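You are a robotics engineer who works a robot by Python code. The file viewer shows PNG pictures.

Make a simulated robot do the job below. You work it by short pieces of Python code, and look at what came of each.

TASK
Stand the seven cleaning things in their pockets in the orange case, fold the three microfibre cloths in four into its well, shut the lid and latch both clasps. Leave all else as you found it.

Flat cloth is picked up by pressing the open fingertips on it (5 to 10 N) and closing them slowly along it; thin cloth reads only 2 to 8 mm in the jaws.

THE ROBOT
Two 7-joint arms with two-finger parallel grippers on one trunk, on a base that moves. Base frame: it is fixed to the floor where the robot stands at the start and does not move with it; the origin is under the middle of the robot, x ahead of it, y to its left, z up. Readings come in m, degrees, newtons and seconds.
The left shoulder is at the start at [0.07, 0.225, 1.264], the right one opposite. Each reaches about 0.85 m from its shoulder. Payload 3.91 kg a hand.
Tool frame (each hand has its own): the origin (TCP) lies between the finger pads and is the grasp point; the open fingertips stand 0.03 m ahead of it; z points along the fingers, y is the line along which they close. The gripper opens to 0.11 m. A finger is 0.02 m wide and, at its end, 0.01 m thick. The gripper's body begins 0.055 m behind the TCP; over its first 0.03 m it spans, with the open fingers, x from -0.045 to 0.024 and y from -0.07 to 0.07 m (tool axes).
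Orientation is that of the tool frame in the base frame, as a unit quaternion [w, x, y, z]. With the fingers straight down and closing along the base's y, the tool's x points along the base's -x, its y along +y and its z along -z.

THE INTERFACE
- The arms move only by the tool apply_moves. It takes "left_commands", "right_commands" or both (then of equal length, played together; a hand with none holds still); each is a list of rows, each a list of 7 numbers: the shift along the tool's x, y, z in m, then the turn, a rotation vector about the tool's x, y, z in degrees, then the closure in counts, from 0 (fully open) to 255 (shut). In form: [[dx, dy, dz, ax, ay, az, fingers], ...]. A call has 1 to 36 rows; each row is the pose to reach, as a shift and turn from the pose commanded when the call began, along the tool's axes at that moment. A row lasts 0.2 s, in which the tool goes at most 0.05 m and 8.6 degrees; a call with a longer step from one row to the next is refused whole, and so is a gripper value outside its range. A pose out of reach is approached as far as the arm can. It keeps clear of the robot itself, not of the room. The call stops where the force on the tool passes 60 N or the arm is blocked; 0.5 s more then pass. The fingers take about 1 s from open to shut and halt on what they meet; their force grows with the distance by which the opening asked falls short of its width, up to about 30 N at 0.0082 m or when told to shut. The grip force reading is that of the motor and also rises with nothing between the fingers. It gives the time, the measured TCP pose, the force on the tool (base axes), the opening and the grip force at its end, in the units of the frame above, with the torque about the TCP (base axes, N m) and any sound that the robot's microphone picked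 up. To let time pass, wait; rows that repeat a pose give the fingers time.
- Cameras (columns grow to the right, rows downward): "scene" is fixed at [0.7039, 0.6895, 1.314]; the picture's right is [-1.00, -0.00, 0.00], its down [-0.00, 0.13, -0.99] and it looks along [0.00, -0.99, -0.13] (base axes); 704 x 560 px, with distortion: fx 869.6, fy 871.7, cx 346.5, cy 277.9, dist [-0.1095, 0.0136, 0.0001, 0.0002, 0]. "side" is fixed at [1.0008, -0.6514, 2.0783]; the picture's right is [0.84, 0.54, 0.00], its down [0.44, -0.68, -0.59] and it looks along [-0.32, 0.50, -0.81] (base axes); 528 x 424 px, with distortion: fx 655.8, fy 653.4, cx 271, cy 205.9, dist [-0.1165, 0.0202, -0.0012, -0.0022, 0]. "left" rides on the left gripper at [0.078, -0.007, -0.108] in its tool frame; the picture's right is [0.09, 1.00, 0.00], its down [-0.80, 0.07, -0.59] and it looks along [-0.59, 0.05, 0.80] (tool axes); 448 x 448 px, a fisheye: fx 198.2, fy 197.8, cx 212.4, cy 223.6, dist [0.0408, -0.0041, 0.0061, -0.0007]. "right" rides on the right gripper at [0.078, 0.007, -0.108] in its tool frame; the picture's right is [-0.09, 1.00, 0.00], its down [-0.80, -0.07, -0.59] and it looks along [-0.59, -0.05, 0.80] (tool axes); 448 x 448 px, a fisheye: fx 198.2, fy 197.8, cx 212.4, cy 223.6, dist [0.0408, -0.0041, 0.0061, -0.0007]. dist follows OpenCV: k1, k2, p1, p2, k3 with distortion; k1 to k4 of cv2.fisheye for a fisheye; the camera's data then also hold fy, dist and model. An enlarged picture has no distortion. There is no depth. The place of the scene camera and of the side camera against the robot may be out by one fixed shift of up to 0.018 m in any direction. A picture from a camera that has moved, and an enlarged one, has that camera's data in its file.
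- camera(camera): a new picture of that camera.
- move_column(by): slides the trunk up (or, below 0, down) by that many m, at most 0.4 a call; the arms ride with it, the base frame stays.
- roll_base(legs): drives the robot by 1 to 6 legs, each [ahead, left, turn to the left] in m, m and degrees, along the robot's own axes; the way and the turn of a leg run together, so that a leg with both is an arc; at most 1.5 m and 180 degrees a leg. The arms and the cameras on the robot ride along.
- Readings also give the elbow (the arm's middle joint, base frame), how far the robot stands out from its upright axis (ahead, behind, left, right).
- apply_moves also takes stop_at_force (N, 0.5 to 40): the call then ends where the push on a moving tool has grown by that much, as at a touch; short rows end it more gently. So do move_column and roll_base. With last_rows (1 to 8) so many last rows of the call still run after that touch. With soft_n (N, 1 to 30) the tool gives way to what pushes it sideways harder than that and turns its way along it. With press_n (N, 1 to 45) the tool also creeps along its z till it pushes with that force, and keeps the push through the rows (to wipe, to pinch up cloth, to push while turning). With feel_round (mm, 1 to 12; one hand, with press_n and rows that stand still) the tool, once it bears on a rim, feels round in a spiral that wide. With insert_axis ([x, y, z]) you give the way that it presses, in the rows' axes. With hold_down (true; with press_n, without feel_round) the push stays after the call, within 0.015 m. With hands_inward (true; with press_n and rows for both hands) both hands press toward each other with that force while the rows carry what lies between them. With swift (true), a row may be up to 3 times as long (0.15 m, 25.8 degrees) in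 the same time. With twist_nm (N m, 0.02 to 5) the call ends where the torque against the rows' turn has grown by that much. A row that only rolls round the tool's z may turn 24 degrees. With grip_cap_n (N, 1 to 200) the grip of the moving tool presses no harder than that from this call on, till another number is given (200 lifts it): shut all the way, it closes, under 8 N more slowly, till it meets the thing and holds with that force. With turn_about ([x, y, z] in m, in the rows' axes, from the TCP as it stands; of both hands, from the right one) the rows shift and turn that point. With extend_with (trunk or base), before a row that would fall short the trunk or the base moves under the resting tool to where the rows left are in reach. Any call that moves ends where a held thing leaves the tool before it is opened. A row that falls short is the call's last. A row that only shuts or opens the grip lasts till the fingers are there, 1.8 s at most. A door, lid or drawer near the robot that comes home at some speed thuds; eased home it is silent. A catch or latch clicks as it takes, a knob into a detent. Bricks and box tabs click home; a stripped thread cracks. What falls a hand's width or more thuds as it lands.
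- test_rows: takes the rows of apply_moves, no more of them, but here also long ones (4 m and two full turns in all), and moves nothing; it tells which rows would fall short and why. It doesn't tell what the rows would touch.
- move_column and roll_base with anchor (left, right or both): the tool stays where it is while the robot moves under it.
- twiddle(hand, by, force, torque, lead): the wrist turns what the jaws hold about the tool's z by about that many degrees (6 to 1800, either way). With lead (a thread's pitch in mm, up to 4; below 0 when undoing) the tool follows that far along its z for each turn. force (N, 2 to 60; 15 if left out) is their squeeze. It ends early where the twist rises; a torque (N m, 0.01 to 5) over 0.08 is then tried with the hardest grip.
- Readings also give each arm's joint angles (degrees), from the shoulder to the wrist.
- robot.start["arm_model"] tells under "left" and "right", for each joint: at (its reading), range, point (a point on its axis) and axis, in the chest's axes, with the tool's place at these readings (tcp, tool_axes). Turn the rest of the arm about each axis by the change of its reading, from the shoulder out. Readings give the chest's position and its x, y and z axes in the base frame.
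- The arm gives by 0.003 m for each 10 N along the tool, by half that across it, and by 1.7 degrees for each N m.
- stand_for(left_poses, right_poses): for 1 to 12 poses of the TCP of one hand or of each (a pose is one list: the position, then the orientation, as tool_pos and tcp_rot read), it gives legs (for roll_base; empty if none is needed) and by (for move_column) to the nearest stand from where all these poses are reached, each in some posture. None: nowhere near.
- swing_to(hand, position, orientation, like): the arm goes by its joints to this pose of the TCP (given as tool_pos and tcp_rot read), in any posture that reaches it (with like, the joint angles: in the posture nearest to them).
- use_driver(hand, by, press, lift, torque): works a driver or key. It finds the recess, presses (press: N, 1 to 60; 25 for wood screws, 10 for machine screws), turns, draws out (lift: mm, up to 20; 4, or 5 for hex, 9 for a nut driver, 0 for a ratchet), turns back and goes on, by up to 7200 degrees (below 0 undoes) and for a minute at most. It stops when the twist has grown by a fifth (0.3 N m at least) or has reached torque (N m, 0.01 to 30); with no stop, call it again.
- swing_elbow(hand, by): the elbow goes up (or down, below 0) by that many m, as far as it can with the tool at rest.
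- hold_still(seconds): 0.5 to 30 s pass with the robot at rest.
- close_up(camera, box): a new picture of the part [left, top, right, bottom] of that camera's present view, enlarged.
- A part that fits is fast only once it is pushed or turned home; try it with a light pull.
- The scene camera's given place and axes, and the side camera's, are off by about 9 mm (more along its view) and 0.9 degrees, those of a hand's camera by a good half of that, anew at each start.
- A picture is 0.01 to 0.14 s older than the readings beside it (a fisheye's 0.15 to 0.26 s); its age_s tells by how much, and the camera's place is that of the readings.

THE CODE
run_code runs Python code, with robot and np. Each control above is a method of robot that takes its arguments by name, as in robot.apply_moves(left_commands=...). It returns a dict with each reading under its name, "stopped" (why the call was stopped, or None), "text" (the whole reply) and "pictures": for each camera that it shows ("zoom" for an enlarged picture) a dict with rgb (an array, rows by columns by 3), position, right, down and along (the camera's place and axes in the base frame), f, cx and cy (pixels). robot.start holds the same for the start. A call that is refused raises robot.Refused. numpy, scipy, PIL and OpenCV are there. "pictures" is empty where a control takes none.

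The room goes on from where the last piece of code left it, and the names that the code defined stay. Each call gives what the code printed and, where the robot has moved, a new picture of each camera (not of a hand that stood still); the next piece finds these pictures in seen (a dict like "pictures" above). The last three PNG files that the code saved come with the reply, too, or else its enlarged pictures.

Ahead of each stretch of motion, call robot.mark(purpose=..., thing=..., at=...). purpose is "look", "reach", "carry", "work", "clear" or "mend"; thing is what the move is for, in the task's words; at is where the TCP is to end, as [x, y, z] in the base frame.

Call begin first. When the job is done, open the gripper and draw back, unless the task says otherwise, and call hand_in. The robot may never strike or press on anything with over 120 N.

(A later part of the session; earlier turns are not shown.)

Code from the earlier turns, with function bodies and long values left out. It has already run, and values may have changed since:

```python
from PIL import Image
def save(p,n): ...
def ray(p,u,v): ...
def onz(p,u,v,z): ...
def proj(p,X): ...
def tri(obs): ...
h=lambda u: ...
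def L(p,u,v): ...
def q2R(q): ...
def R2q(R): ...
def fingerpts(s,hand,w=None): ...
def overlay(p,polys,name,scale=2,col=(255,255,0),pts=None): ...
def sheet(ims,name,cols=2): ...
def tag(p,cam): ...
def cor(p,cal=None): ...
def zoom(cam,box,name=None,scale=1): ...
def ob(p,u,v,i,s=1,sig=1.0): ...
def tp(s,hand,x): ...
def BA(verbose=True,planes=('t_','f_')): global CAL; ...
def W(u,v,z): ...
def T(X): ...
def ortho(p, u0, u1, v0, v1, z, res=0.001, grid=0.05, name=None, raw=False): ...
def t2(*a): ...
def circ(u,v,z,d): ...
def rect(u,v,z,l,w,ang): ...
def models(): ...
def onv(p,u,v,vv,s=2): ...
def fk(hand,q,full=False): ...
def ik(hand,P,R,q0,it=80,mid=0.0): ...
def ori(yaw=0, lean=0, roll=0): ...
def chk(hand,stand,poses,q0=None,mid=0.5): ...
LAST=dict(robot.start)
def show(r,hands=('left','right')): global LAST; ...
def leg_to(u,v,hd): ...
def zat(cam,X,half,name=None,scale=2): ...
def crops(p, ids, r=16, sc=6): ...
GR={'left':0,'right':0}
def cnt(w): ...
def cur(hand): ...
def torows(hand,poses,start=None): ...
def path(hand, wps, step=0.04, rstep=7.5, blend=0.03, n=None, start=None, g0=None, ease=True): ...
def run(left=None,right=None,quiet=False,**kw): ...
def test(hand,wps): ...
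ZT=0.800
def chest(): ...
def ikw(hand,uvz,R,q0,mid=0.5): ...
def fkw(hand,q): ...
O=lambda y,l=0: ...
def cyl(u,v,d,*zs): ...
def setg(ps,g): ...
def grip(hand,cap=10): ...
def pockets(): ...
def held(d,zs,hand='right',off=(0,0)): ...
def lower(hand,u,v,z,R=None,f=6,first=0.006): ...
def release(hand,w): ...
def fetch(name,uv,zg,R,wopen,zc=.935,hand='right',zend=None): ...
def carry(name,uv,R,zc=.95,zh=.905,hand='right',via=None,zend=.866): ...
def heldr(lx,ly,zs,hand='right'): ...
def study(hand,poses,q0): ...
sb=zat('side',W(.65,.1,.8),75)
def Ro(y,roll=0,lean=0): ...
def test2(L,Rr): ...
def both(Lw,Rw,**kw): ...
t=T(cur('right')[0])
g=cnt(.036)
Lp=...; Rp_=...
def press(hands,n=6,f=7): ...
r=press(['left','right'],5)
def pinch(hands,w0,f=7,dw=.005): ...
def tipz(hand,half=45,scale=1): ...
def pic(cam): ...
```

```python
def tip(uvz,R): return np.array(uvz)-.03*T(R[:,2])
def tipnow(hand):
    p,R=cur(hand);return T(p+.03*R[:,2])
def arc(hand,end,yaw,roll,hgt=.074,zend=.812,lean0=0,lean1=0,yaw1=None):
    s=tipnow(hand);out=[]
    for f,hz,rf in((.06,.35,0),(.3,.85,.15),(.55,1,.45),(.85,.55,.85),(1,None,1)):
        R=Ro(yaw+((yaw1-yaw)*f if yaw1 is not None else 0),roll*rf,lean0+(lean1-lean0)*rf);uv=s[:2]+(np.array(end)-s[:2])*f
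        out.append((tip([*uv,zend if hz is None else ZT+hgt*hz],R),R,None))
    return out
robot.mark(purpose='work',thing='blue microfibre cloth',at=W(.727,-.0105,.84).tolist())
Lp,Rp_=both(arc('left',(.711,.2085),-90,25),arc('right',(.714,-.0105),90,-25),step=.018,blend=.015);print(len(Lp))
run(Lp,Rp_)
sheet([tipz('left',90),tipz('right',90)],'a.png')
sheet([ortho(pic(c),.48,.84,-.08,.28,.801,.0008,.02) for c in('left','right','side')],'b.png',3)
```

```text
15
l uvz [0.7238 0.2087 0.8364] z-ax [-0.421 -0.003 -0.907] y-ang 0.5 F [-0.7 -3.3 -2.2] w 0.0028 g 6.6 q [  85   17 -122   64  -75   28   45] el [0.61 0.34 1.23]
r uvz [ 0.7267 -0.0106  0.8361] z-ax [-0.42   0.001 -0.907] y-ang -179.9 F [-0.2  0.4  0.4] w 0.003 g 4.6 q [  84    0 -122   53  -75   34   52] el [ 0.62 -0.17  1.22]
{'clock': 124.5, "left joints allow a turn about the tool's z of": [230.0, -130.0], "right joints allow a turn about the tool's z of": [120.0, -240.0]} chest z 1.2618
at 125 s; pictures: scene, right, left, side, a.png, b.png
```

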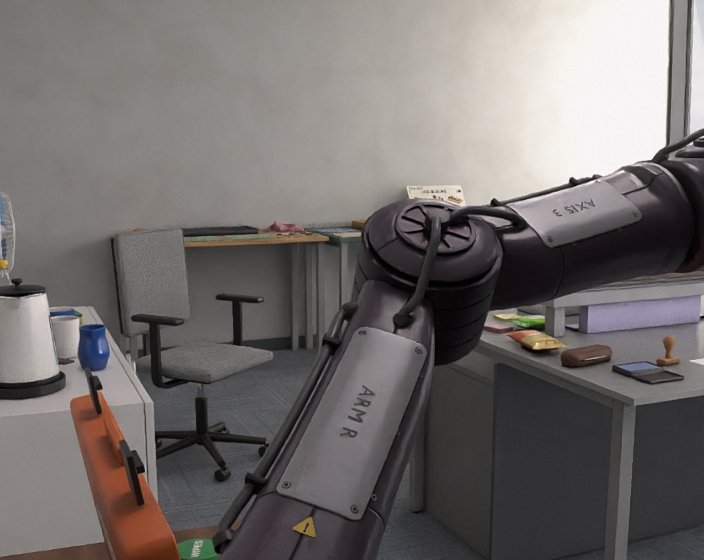

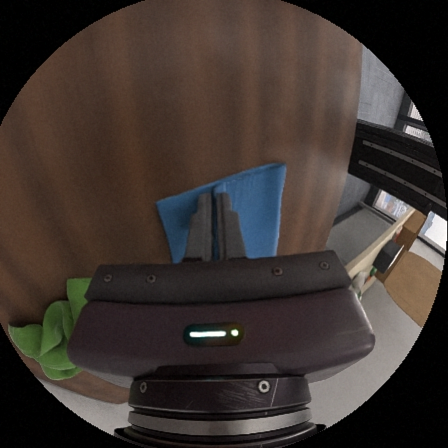

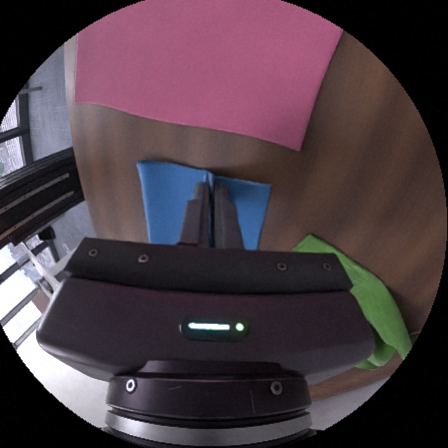

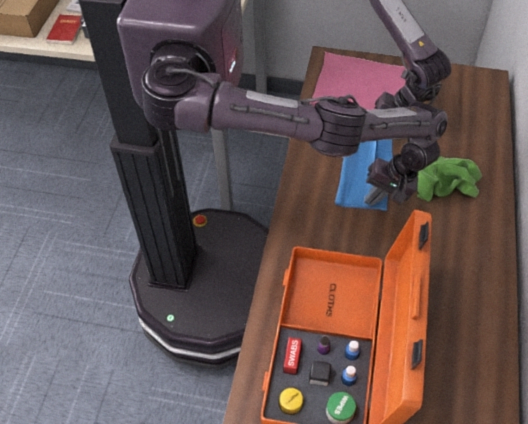

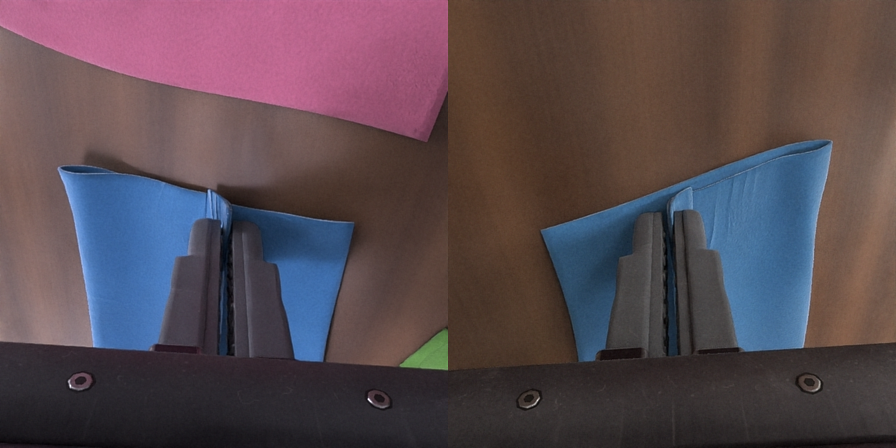

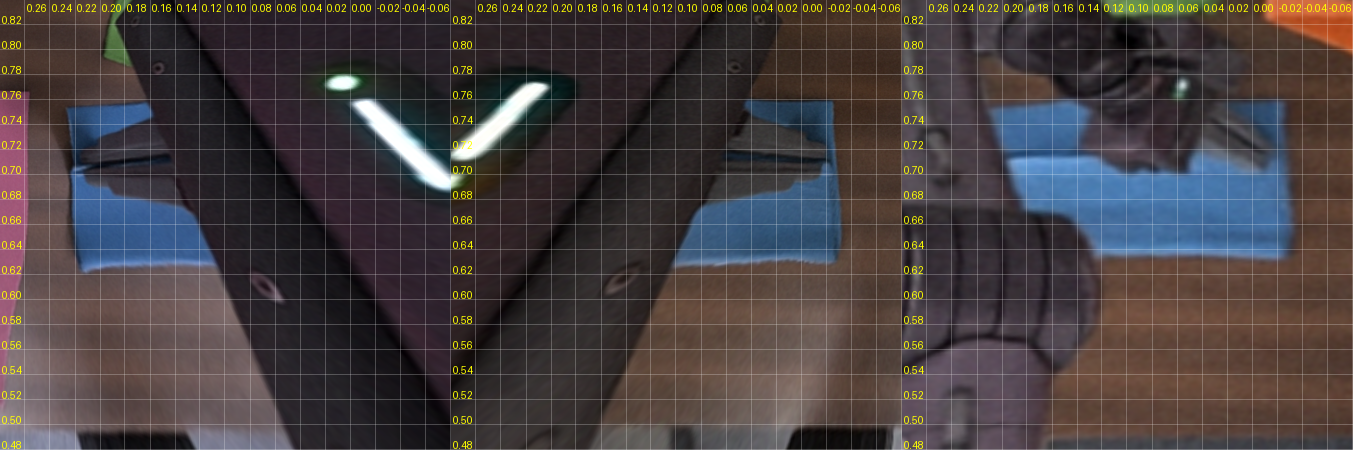

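```python
robot.mark(purpose='clear',thing='blue microfibre cloth',at=W(.75,-.0105,.85).tolist())
def rel(hand,d,R=None,g=None,sp=1): return (T(cur(hand)[0])+np.array(d),R,g,sp)
g=cnt(.026)
Lp,Rp_=[[(cur(hd)[0]+W(.002*k,0,.0013*k),cur(hd)[1],g) for k in range(1,6)] for hd in('left','right')]
run(Lp,Rp_)
sheet([tipz('left',55),tipz('right',55)],'a.png')
sb=zat('side',W(.7,.1,.8),60,'b.png')
```

```text
l uvz [0.734  0.2092 0.8421] z-ax [-0.421 -0.001 -0.907] y-ang -0.0 F [-1.4 -0.1 -3.1] w 0.0258 g 0.1 q [  86   16 -123   61  -76   30   43] el [0.62 0.33 1.23]
r uvz [ 0.7373 -0.0108  0.8424] z-ax [-0.42   0.001 -0.907] y-ang -179.9 F [-0.3 -1.5  0.3] w 0.026 g 0.0 q [  84   -2 -124   49  -76   36   50] el [ 0.62 -0.16  1.22]
{'clock': 126.0, "left joints allow a turn about the tool's z of": [230.0, -130.0], "right joints allow a turn about the tool's z of": [130.0, -240.0]} chest z 1.2618
at 126 s; pictures: scene, right, left, side, a.png, b.png
```

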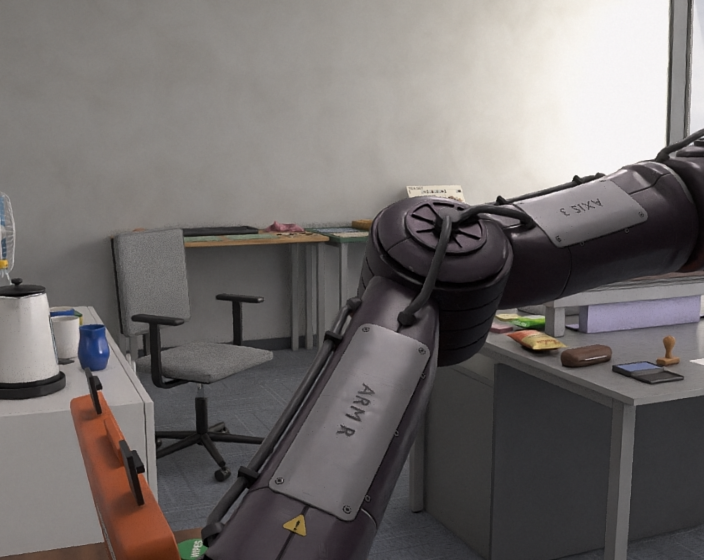

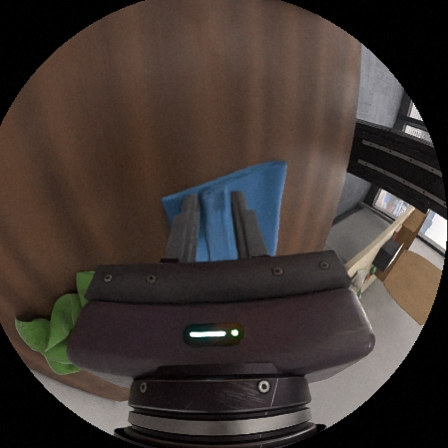

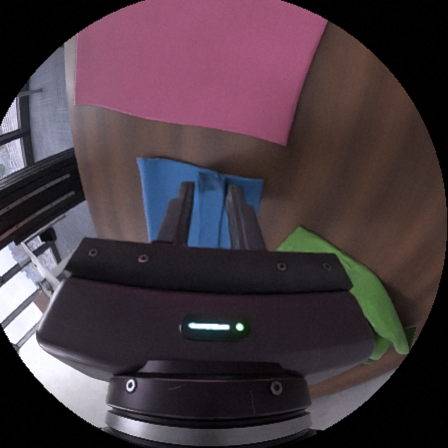

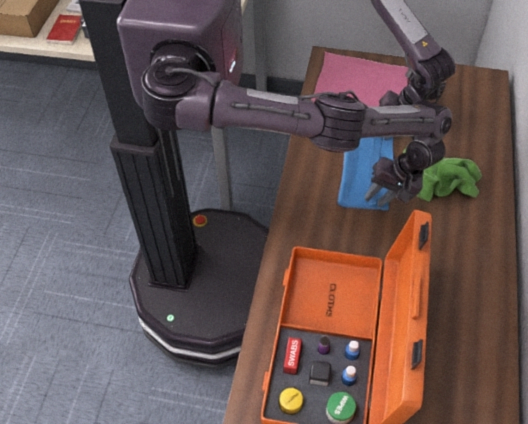

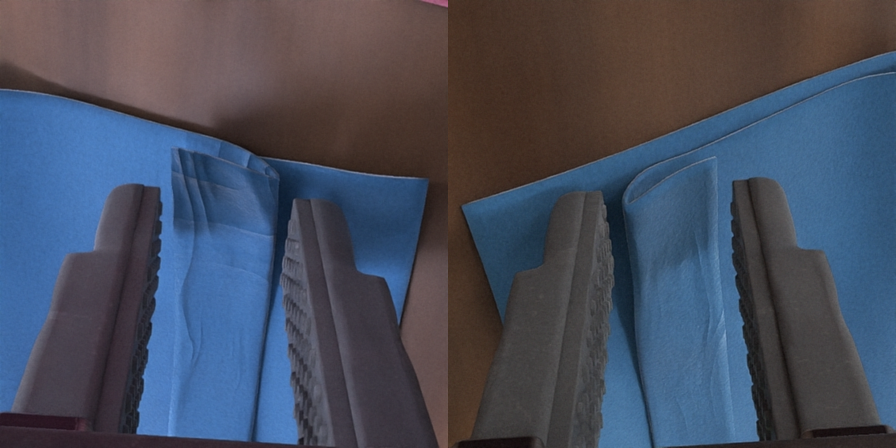

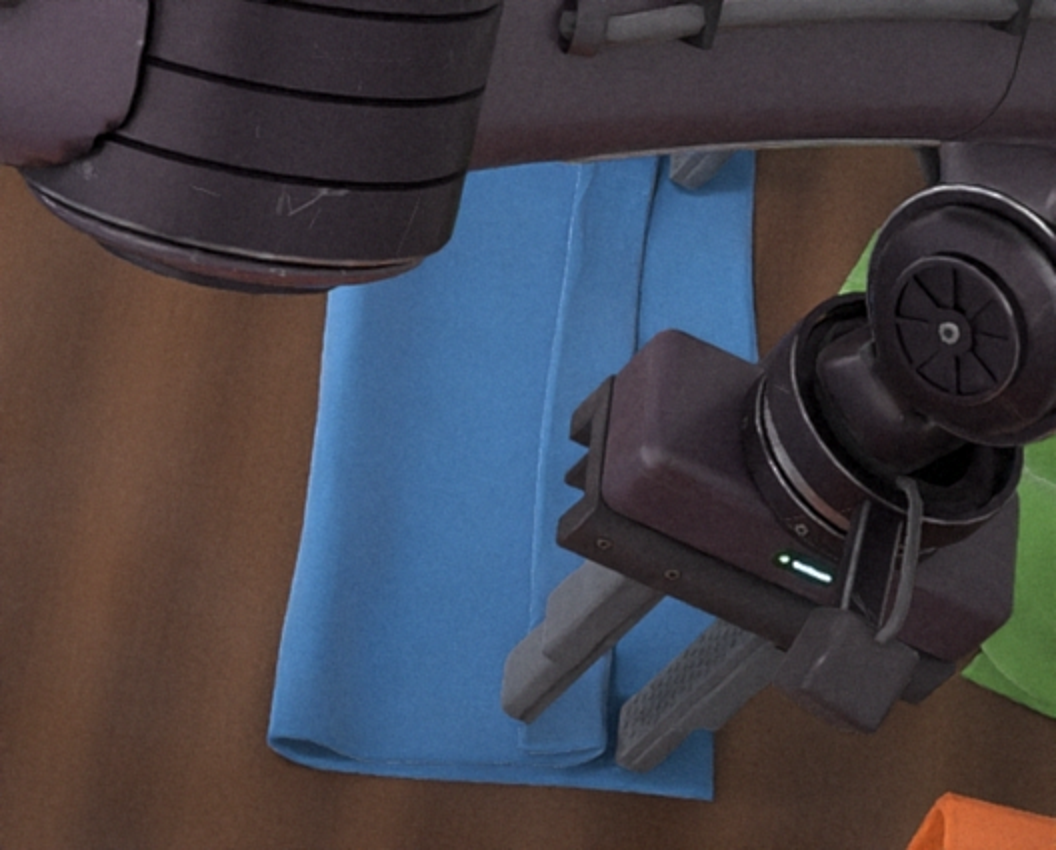

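```python
robot.mark(purpose='mend',thing='blue microfibre cloth',at=W(.745,-.008,.836).tolist())
def sweep(v,yaw,zz):
    R=O(yaw);return [(tip((.708,v,.820),Ro(yaw,10*np.sign(-yaw))),Ro(yaw,10*np.sign(-yaw)),None),(tip((.694,v,.812),R),R,None),(tip((.697,v,zz),R),R,None,.6),(tip((.745,v,zz),R),R,None,.8)]
Lp,Rp_=both(sweep(.204,-90,.8058),sweep(-.006,90,.8058),step=.01,blend=.006);print(len(Lp))
run(Lp,Rp_)
sheet([tipz('left',55),tipz('right',55)],'a.png')
sb=zat('side',W(.7,.1,.8),60,'b.png')
```

```text
13
l uvz [0.7441 0.2038 0.8358] z-ax [-0.004 -0.001 -1.   ] y-ang 0.2 F [-1.5 -0.6 -0.9] w 0.0258 g 0.1 q [  88   30 -118   88  -61   -1   58] el [0.59 0.4  1.24]
r uvz [ 0.7444 -0.0062  0.8361] z-ax [-0.007 -0.004 -1.   ] y-ang 179.9 F [-0.2 -1.1 -0.6] w 0.026 g 0.1 q [  87   12 -117   79  -62    2   68] el [ 0.62 -0.23  1.24]
{'clock': 128.9, "left joints allow a turn about the tool's z of": [240.0, -120.0], "right joints allow a turn about the tool's z of": [120.0, -260.0]} chest z 1.2625
at 129 s; pictures: scene, right, left, side, a.png, b.png
```

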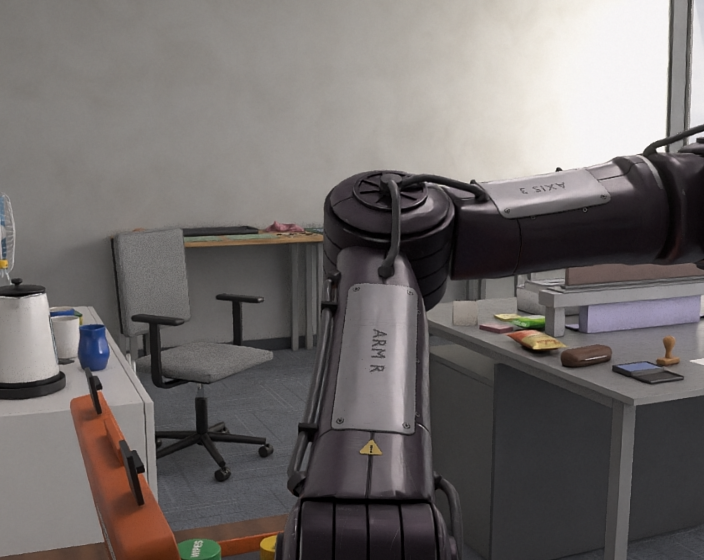

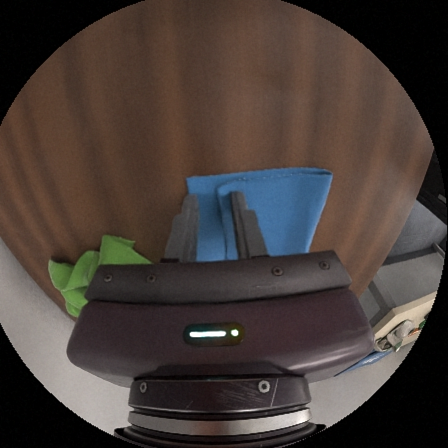

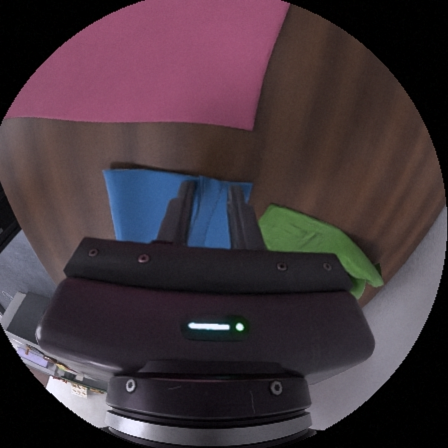

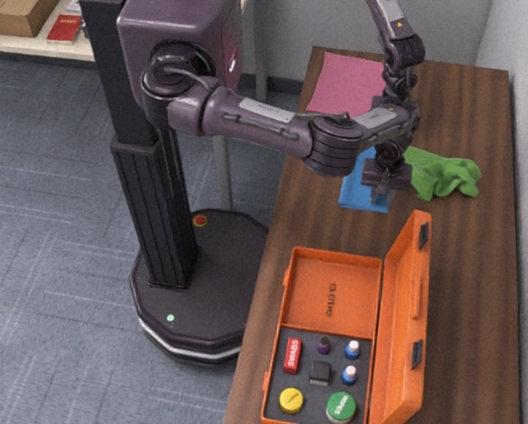

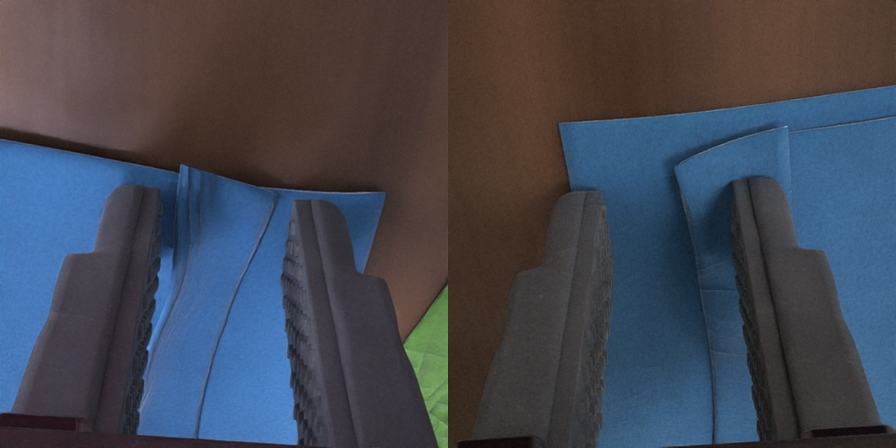

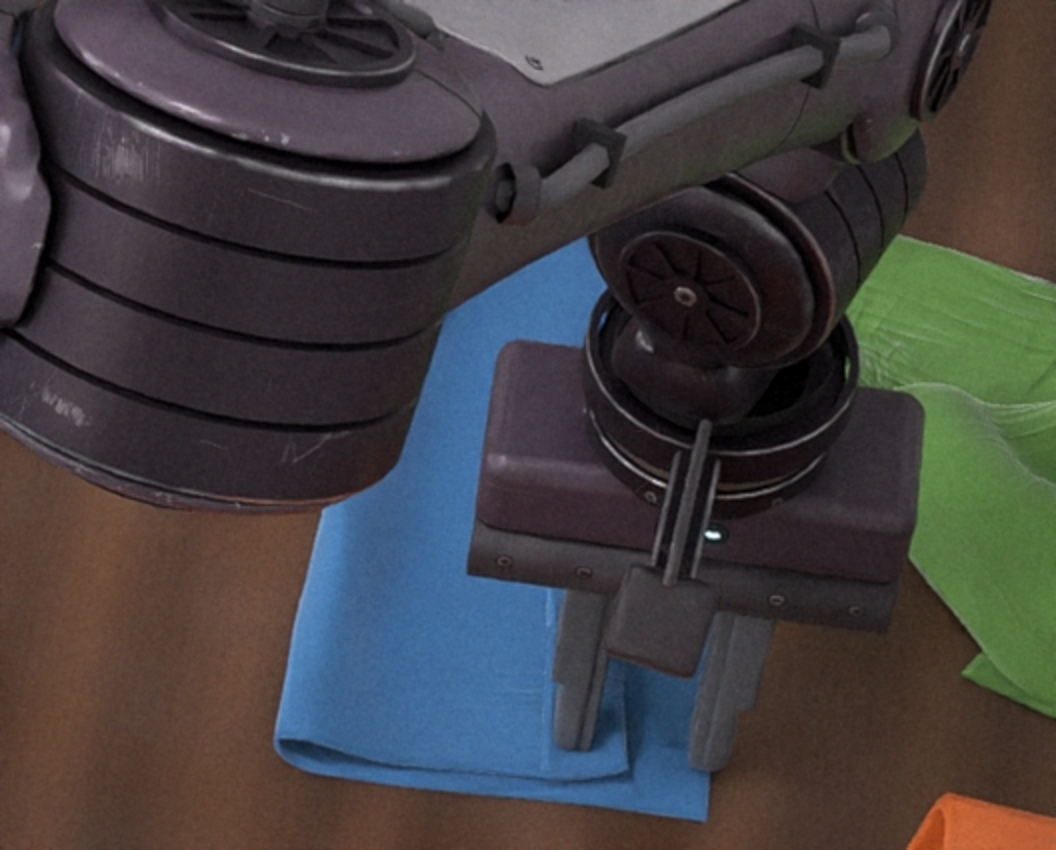

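```python
zl=zat('left',W(.745,.215,.805),24);zr=zat('right',W(.73,-.015,.805),24)
sheet([overlay(cor(z),[],None,2) for z in(zl,zr)],'a.png')
zl2_=zat('left',W(.70,.2,.805),80);zr2_=zat('right',W(.70,0,.805),80);sb=zat('side',W(.7,0,.8),40)
sheet([ortho(zl2_,.61,.79,.13,.25,.804,.0003,.01),ortho(zr2_,.61,.79,-.05,.07,.804,.0003,.01),ortho(sb,.61,.79,-.05,.07,.804,.0003,.01)],'b.png',3)
```

```text
at 129 s; pictures: a.png, b.png
```

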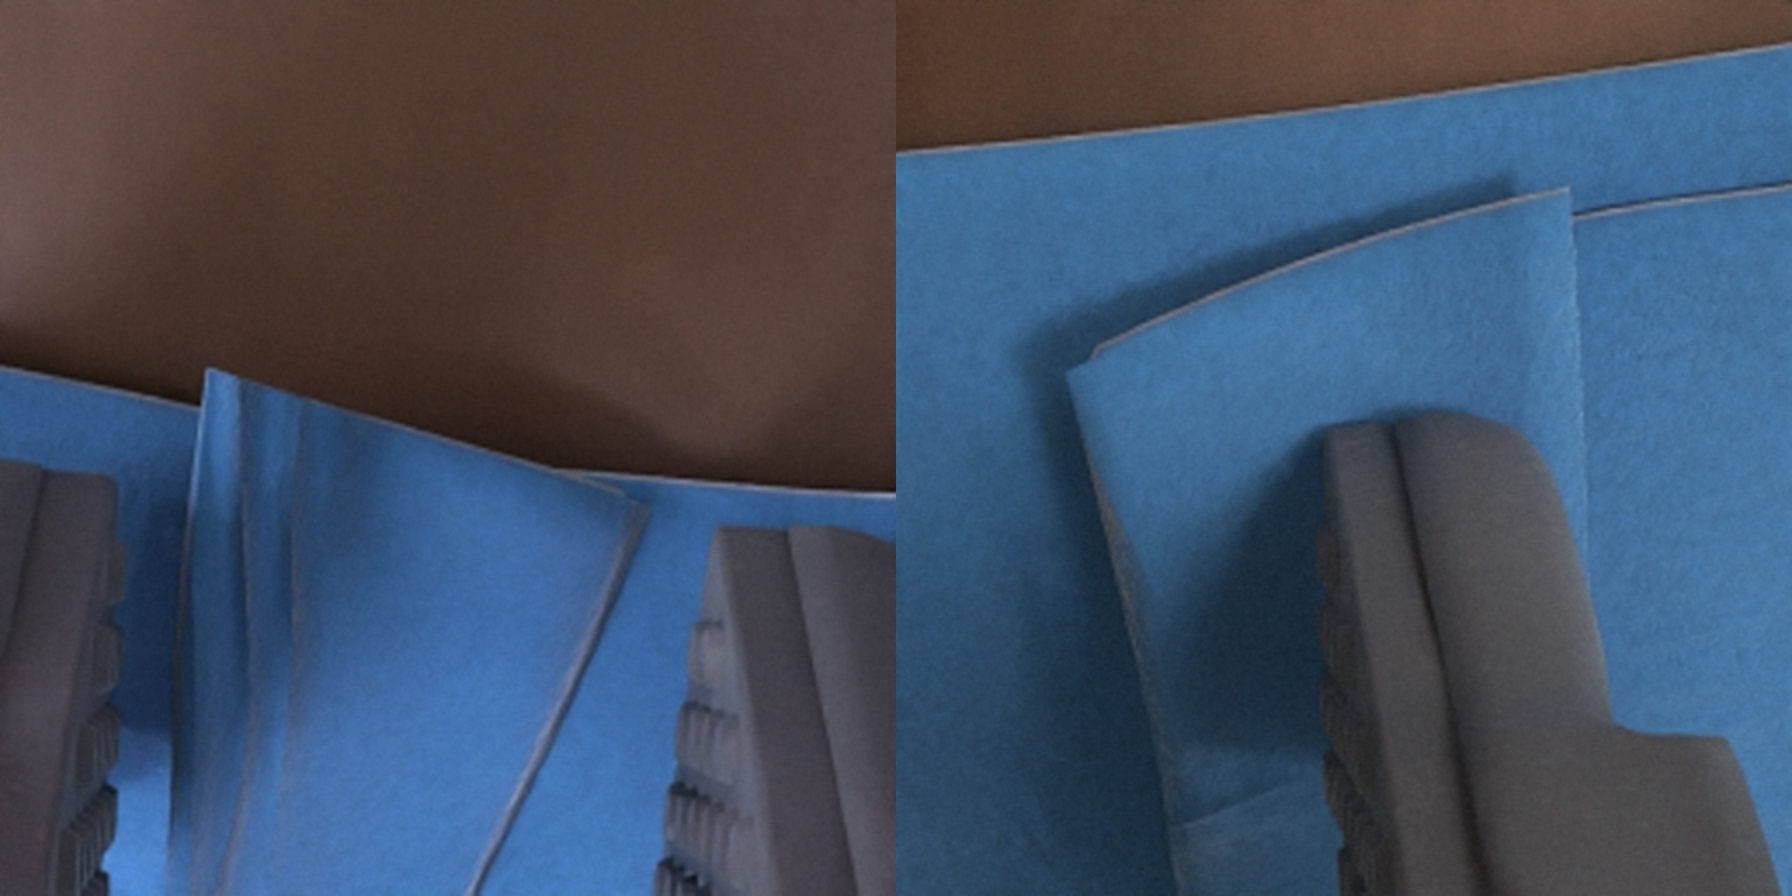

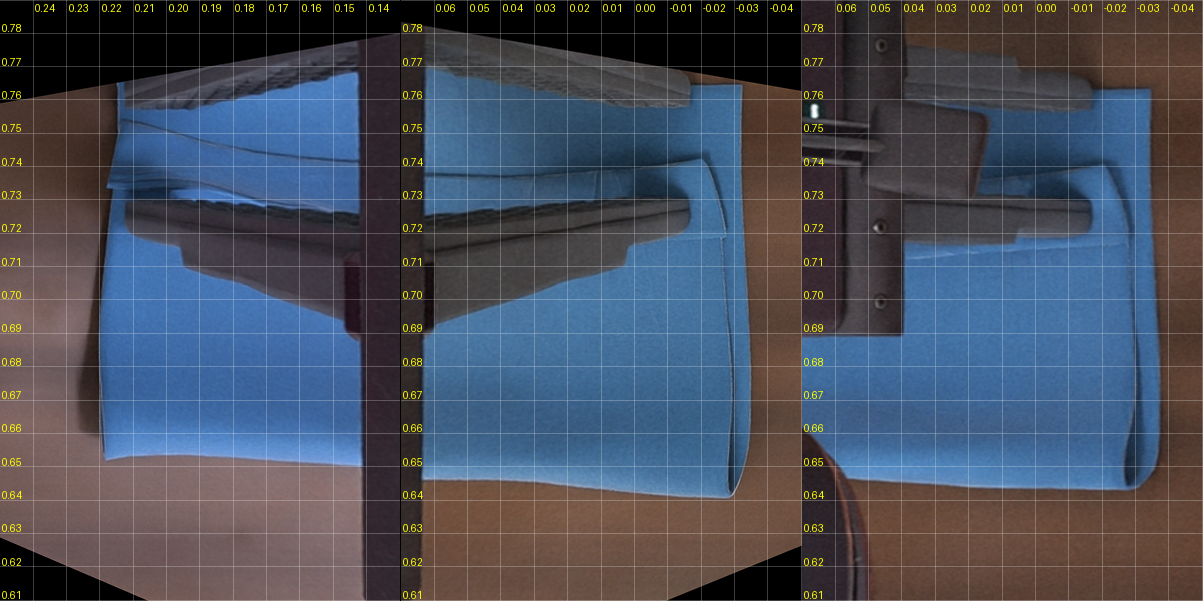

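```python
robot.mark(purpose='mend',thing='blue microfibre cloth',at=W(.755,-.006,.845).tolist())
RL,RR=O(-90),O(90)
def tp_l(hand,R,pts,g): return [(W(*tip(p,R)),R,g) for p in pts]
gl=GR['left'];gr=cnt(.04)
Lq=[(.744,.204,.8058)]*4+[(.7435,.204,.8052),(.7435,.204,.8044),(.7435,.204,.8044),(.747,.204,.8044),(.751,.204,.8046),(.755,.204,.8065),(.759,.204,.8095),(.763,.204,.8125)]
Rq=[(.744,-.006,.812),(.737,-.006,.814),(.732,-.006,.812),(.7315,-.006,.808),(.7315,-.006,.8052),(.7315,-.006,.8044),(.7315,-.006,.8044),(.7355,-.006,.8044),(.7405,-.006,.8046),(.7445,-.006,.8065),(.7485,-.006,.8095),(.7525,-.006,.8125)]
run(tp_l('left',RL,Lq,gl),tp_l('right',RR,Rq,gr))
sheet([tipz('left',45),tipz('right',45)],'a.png')
sb=zat('side',W(.7,.05,.8),50,'b.png')
```

```text
l uvz [0.7638 0.2048 0.8426] z-ax [-0.003  0.001 -1.   ] y-ang 0.2 F [-1.   0.4 -1.8] w 0.0258 g 0.0 q [  88   29 -118   84  -62    2   56] el [0.6  0.4  1.25]
r uvz [ 0.7518 -0.006   0.842 ] z-ax [ 0.003 -0.001 -1.   ] y-ang -180.0 F [-1.2  0.   0.2] w 0.0398 g 0.1 q [  87   12 -116   78  -63    2   67] el [ 0.62 -0.23  1.24]
{'clock': 131.8, "left joints allow a turn about the tool's z of": [240.0, -130.0], "right joints allow a turn about the tool's z of": [120.0, -260.0]} chest z 1.2625
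at 132 s; pictures: scene, right, left, side, a.png, b.png
```

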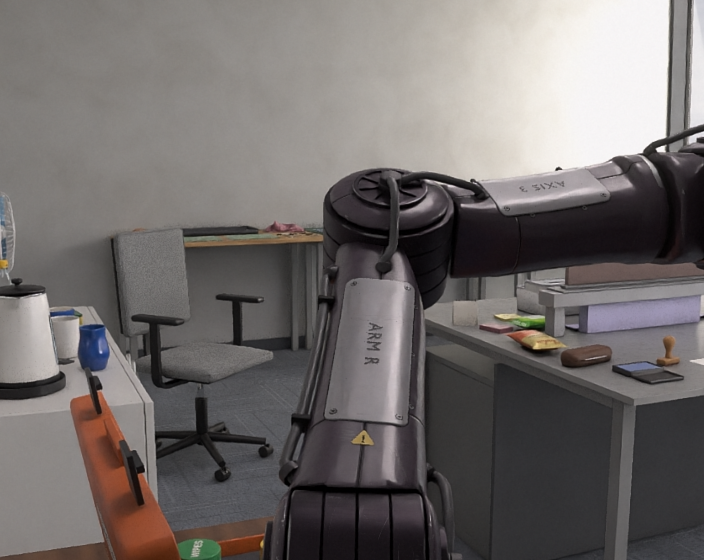

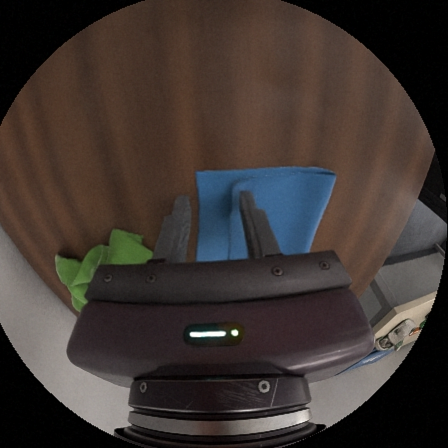

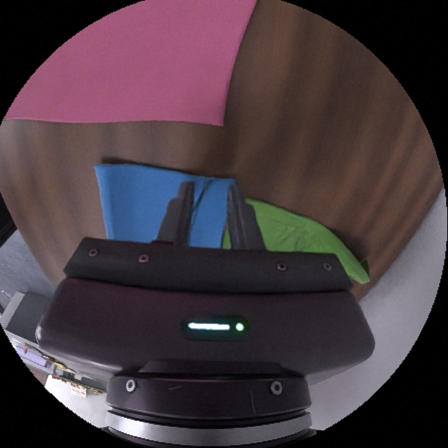

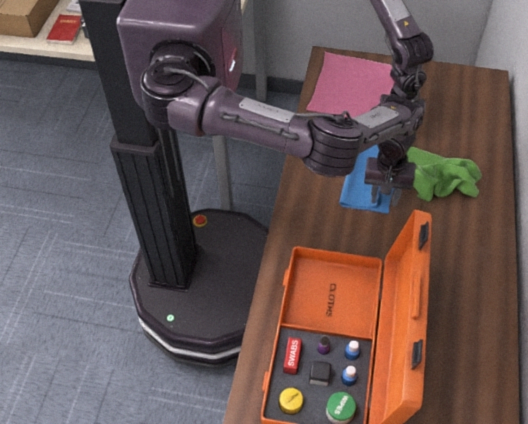

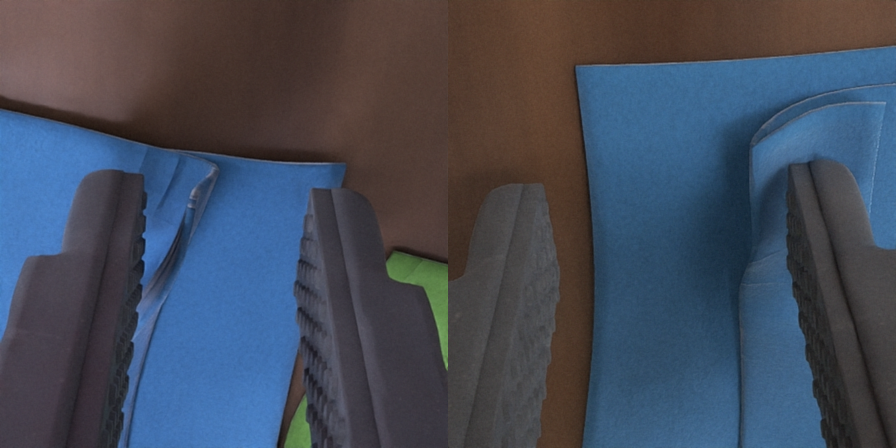

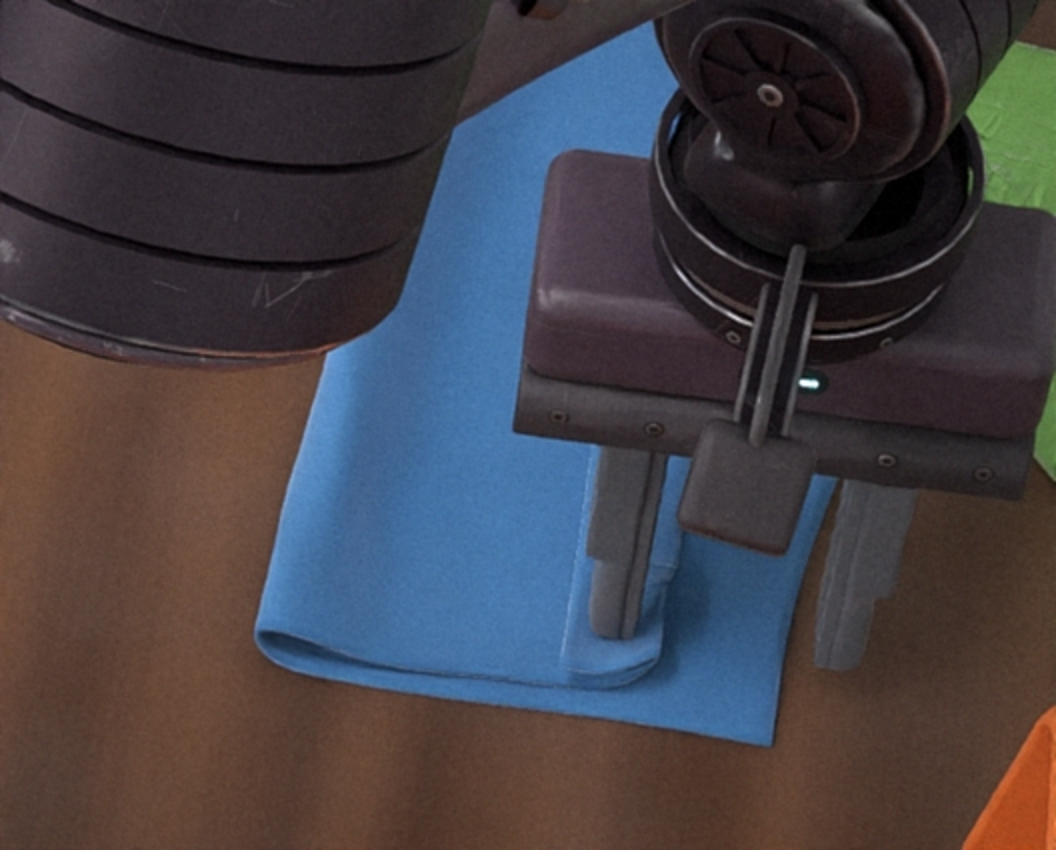

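```python
zl=zat('left',W(.755,.195,.81),30,'a.png')
zl2_=zat('left',W(.72,.19,.805),90)
ortho(zl2_,.62,.80,.12,.25,.804,.0002,.01,'b.png')
```

```text
at 132 s; pictures: a.png, b.png
```

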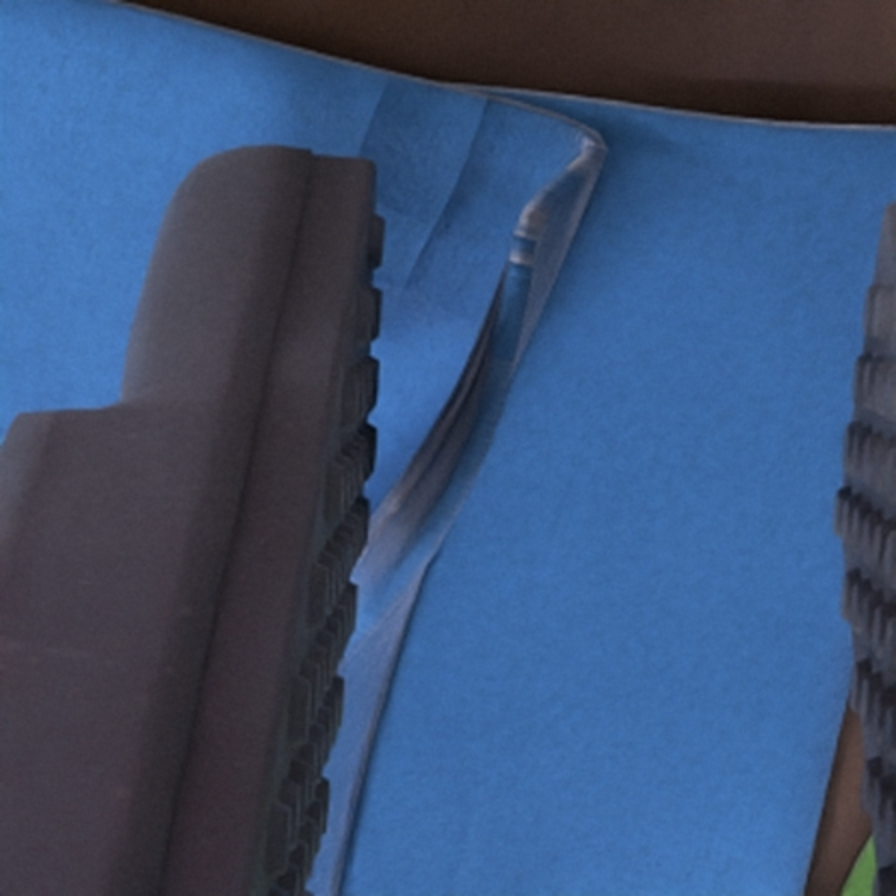

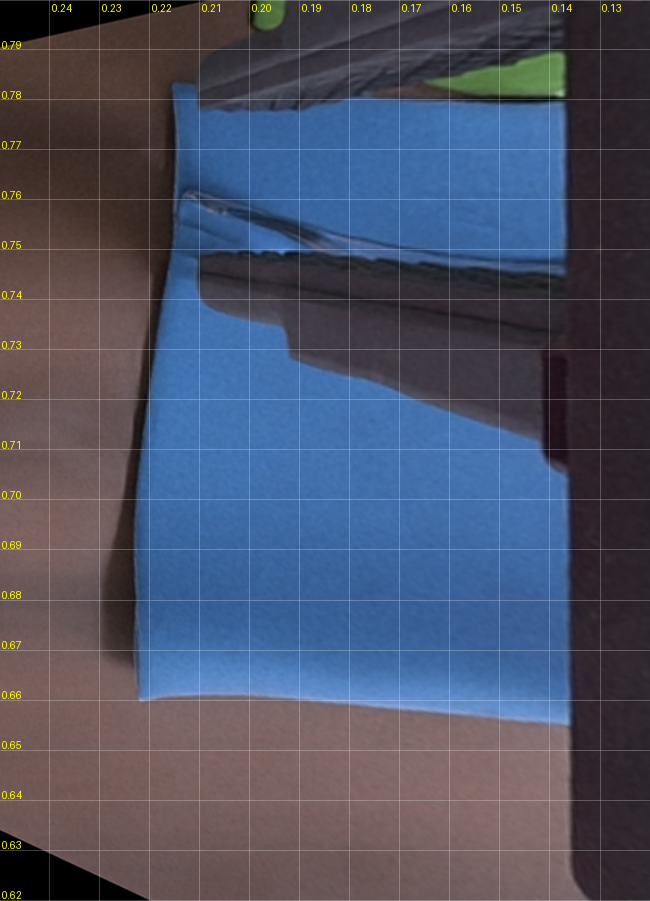

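```python
zl=zat('left',W(.765,.205,.81),38,'a.png')
sb=zat('side',W(.73,.17,.8),45,'b.png')
```

```text
at 132 s; pictures: a.png, b.png
```

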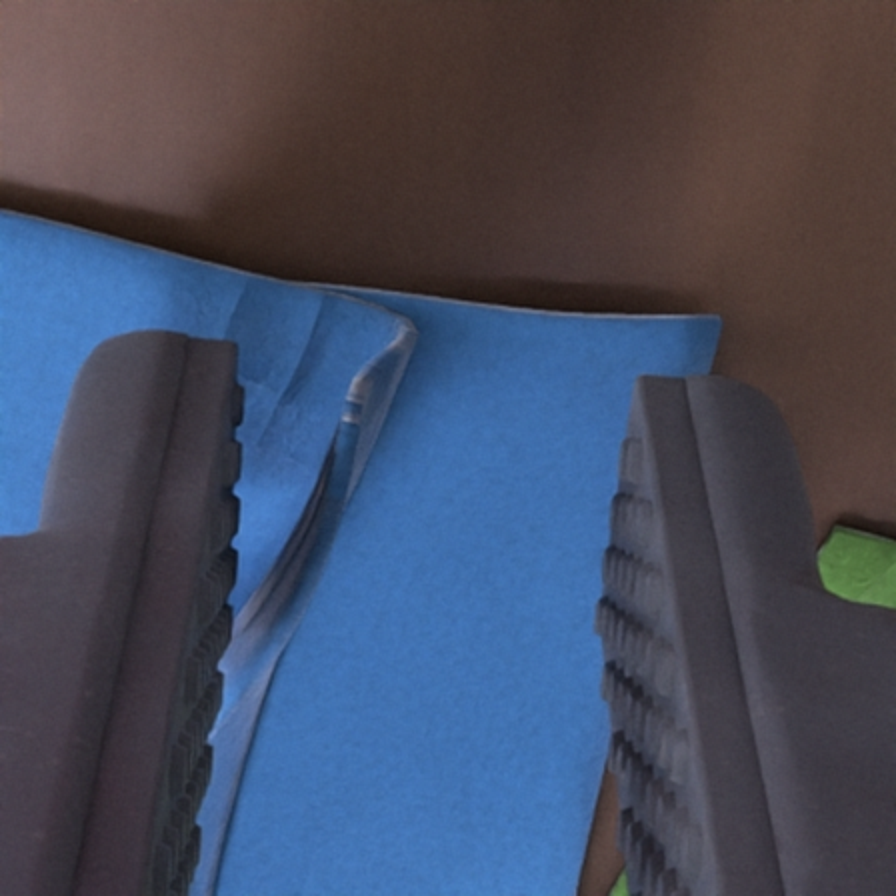

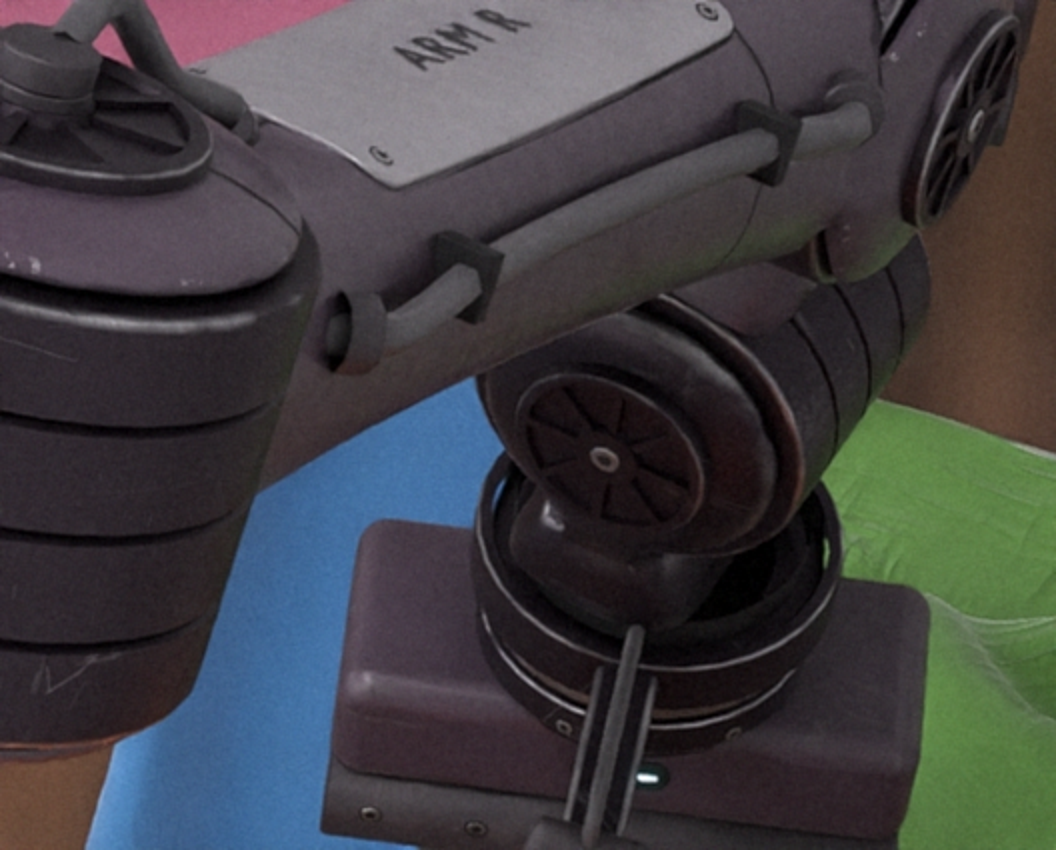

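```python
Lq=[(.7615,.203,.8105),(.759,.202,.8085)]+[(.7585,.202,.8085)]*5
lp=tp_l('left',RL,Lq,GR['left']);lp=lp[:2]+setg(lp[2:],255)
Rq=[(.746,-.009,.8125),(.738,-.011,.811),(.733,-.012,.809),(.7325,-.012,.807),(.7325,-.012,.8055),(.7325,-.012,.8045),(.7325,-.012,.8045)]
run(lp,tp_l('right',RR,Rq,gr))
r=press(['right'],4,3)
sheet([tipz('left',40),tipz('right',40)],'a.png')
```

```text
l uvz [0.758  0.2019 0.8385] z-ax [ 0.002 -0.003 -1.   ] y-ang -0.2 F [-0.   0.8 -1.4] w 0.0018 g 29.9 q [  89   29 -119   85  -60    1   56] el [0.6  0.4  1.25]
r uvz [ 0.7329 -0.0116  0.8343] z-ax [ 0.003 -0.001 -1.   ] y-ang 179.9 F [-0.9 -0.8  1.3] w 0.0398 g 0.1 q [  86   15 -116   83  -62   -1   69] el [ 0.62 -0.24  1.23]
{'clock': 134.2, "left joints allow a turn about the tool's z of": [240.0, -130.0], "right joints allow a turn about the tool's z of": [120.0, -260.0]} chest z 1.262
r uvz [ 0.7334 -0.0115  0.8334] z-ax [ 0.003 -0.001 -1.   ] y-ang -180.0 F [-1.  -1.1  2.3] w 0.0398 g 0.1 q [  86   15 -116   83  -62   -1   69] el [ 0.62 -0.24  1.23]
{'clock': 135.5, "right joints allow a turn about the tool's z of": [120.0, -260.0]} chest z 1.262
at 135 s; pictures: scene, right, left, side, a.png
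```

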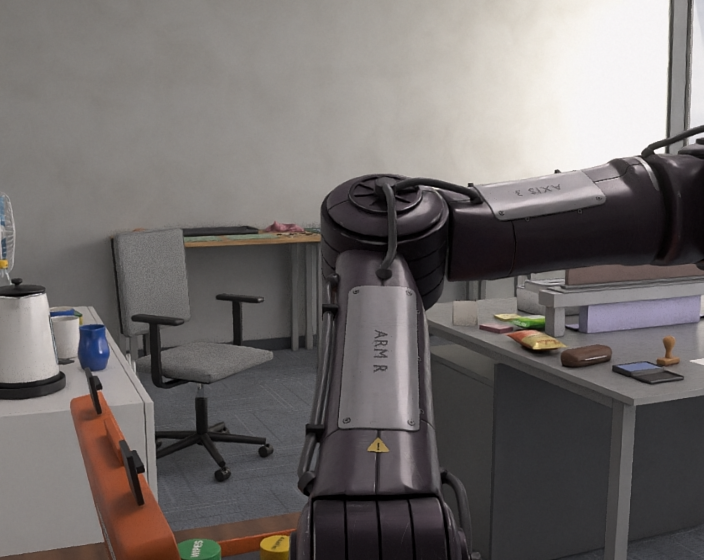

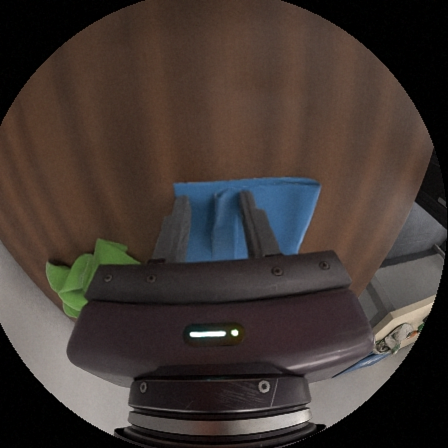

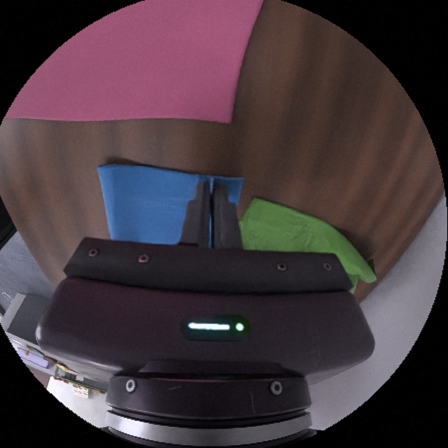

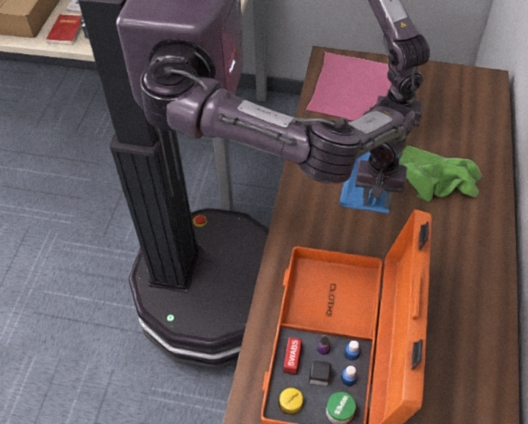

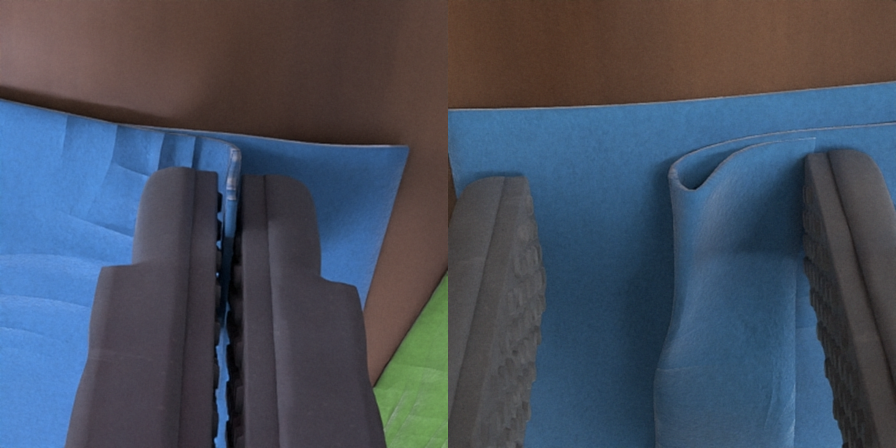

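```python
R1=Ro(-90,20)
run(left=path('left',[(tip((.769,.2035,.824),R1),R1,None)],step=.008,blend=.005,rstep=5))
sheet([tipz('left',70),tipz('right',50)],'a.png')
sb=zat('side',W(.7,.08,.8),55,'b.png')
```

```text
l uvz [0.7797 0.2037 0.8517] z-ax [-0.341  0.002 -0.94 ] y-ang 0.1 F [-1.4 -1.9 -1. ] w 0.0018 g 30.3 q [  86   10 -124   51  -76   31   39] el [0.62 0.31 1.23]
{'clock': 137.5, "left joints allow a turn about the tool's z of": [230.0, -140.0]} chest z 1.262
at 138 s; pictures: scene, left, side, a.png, b.png
```

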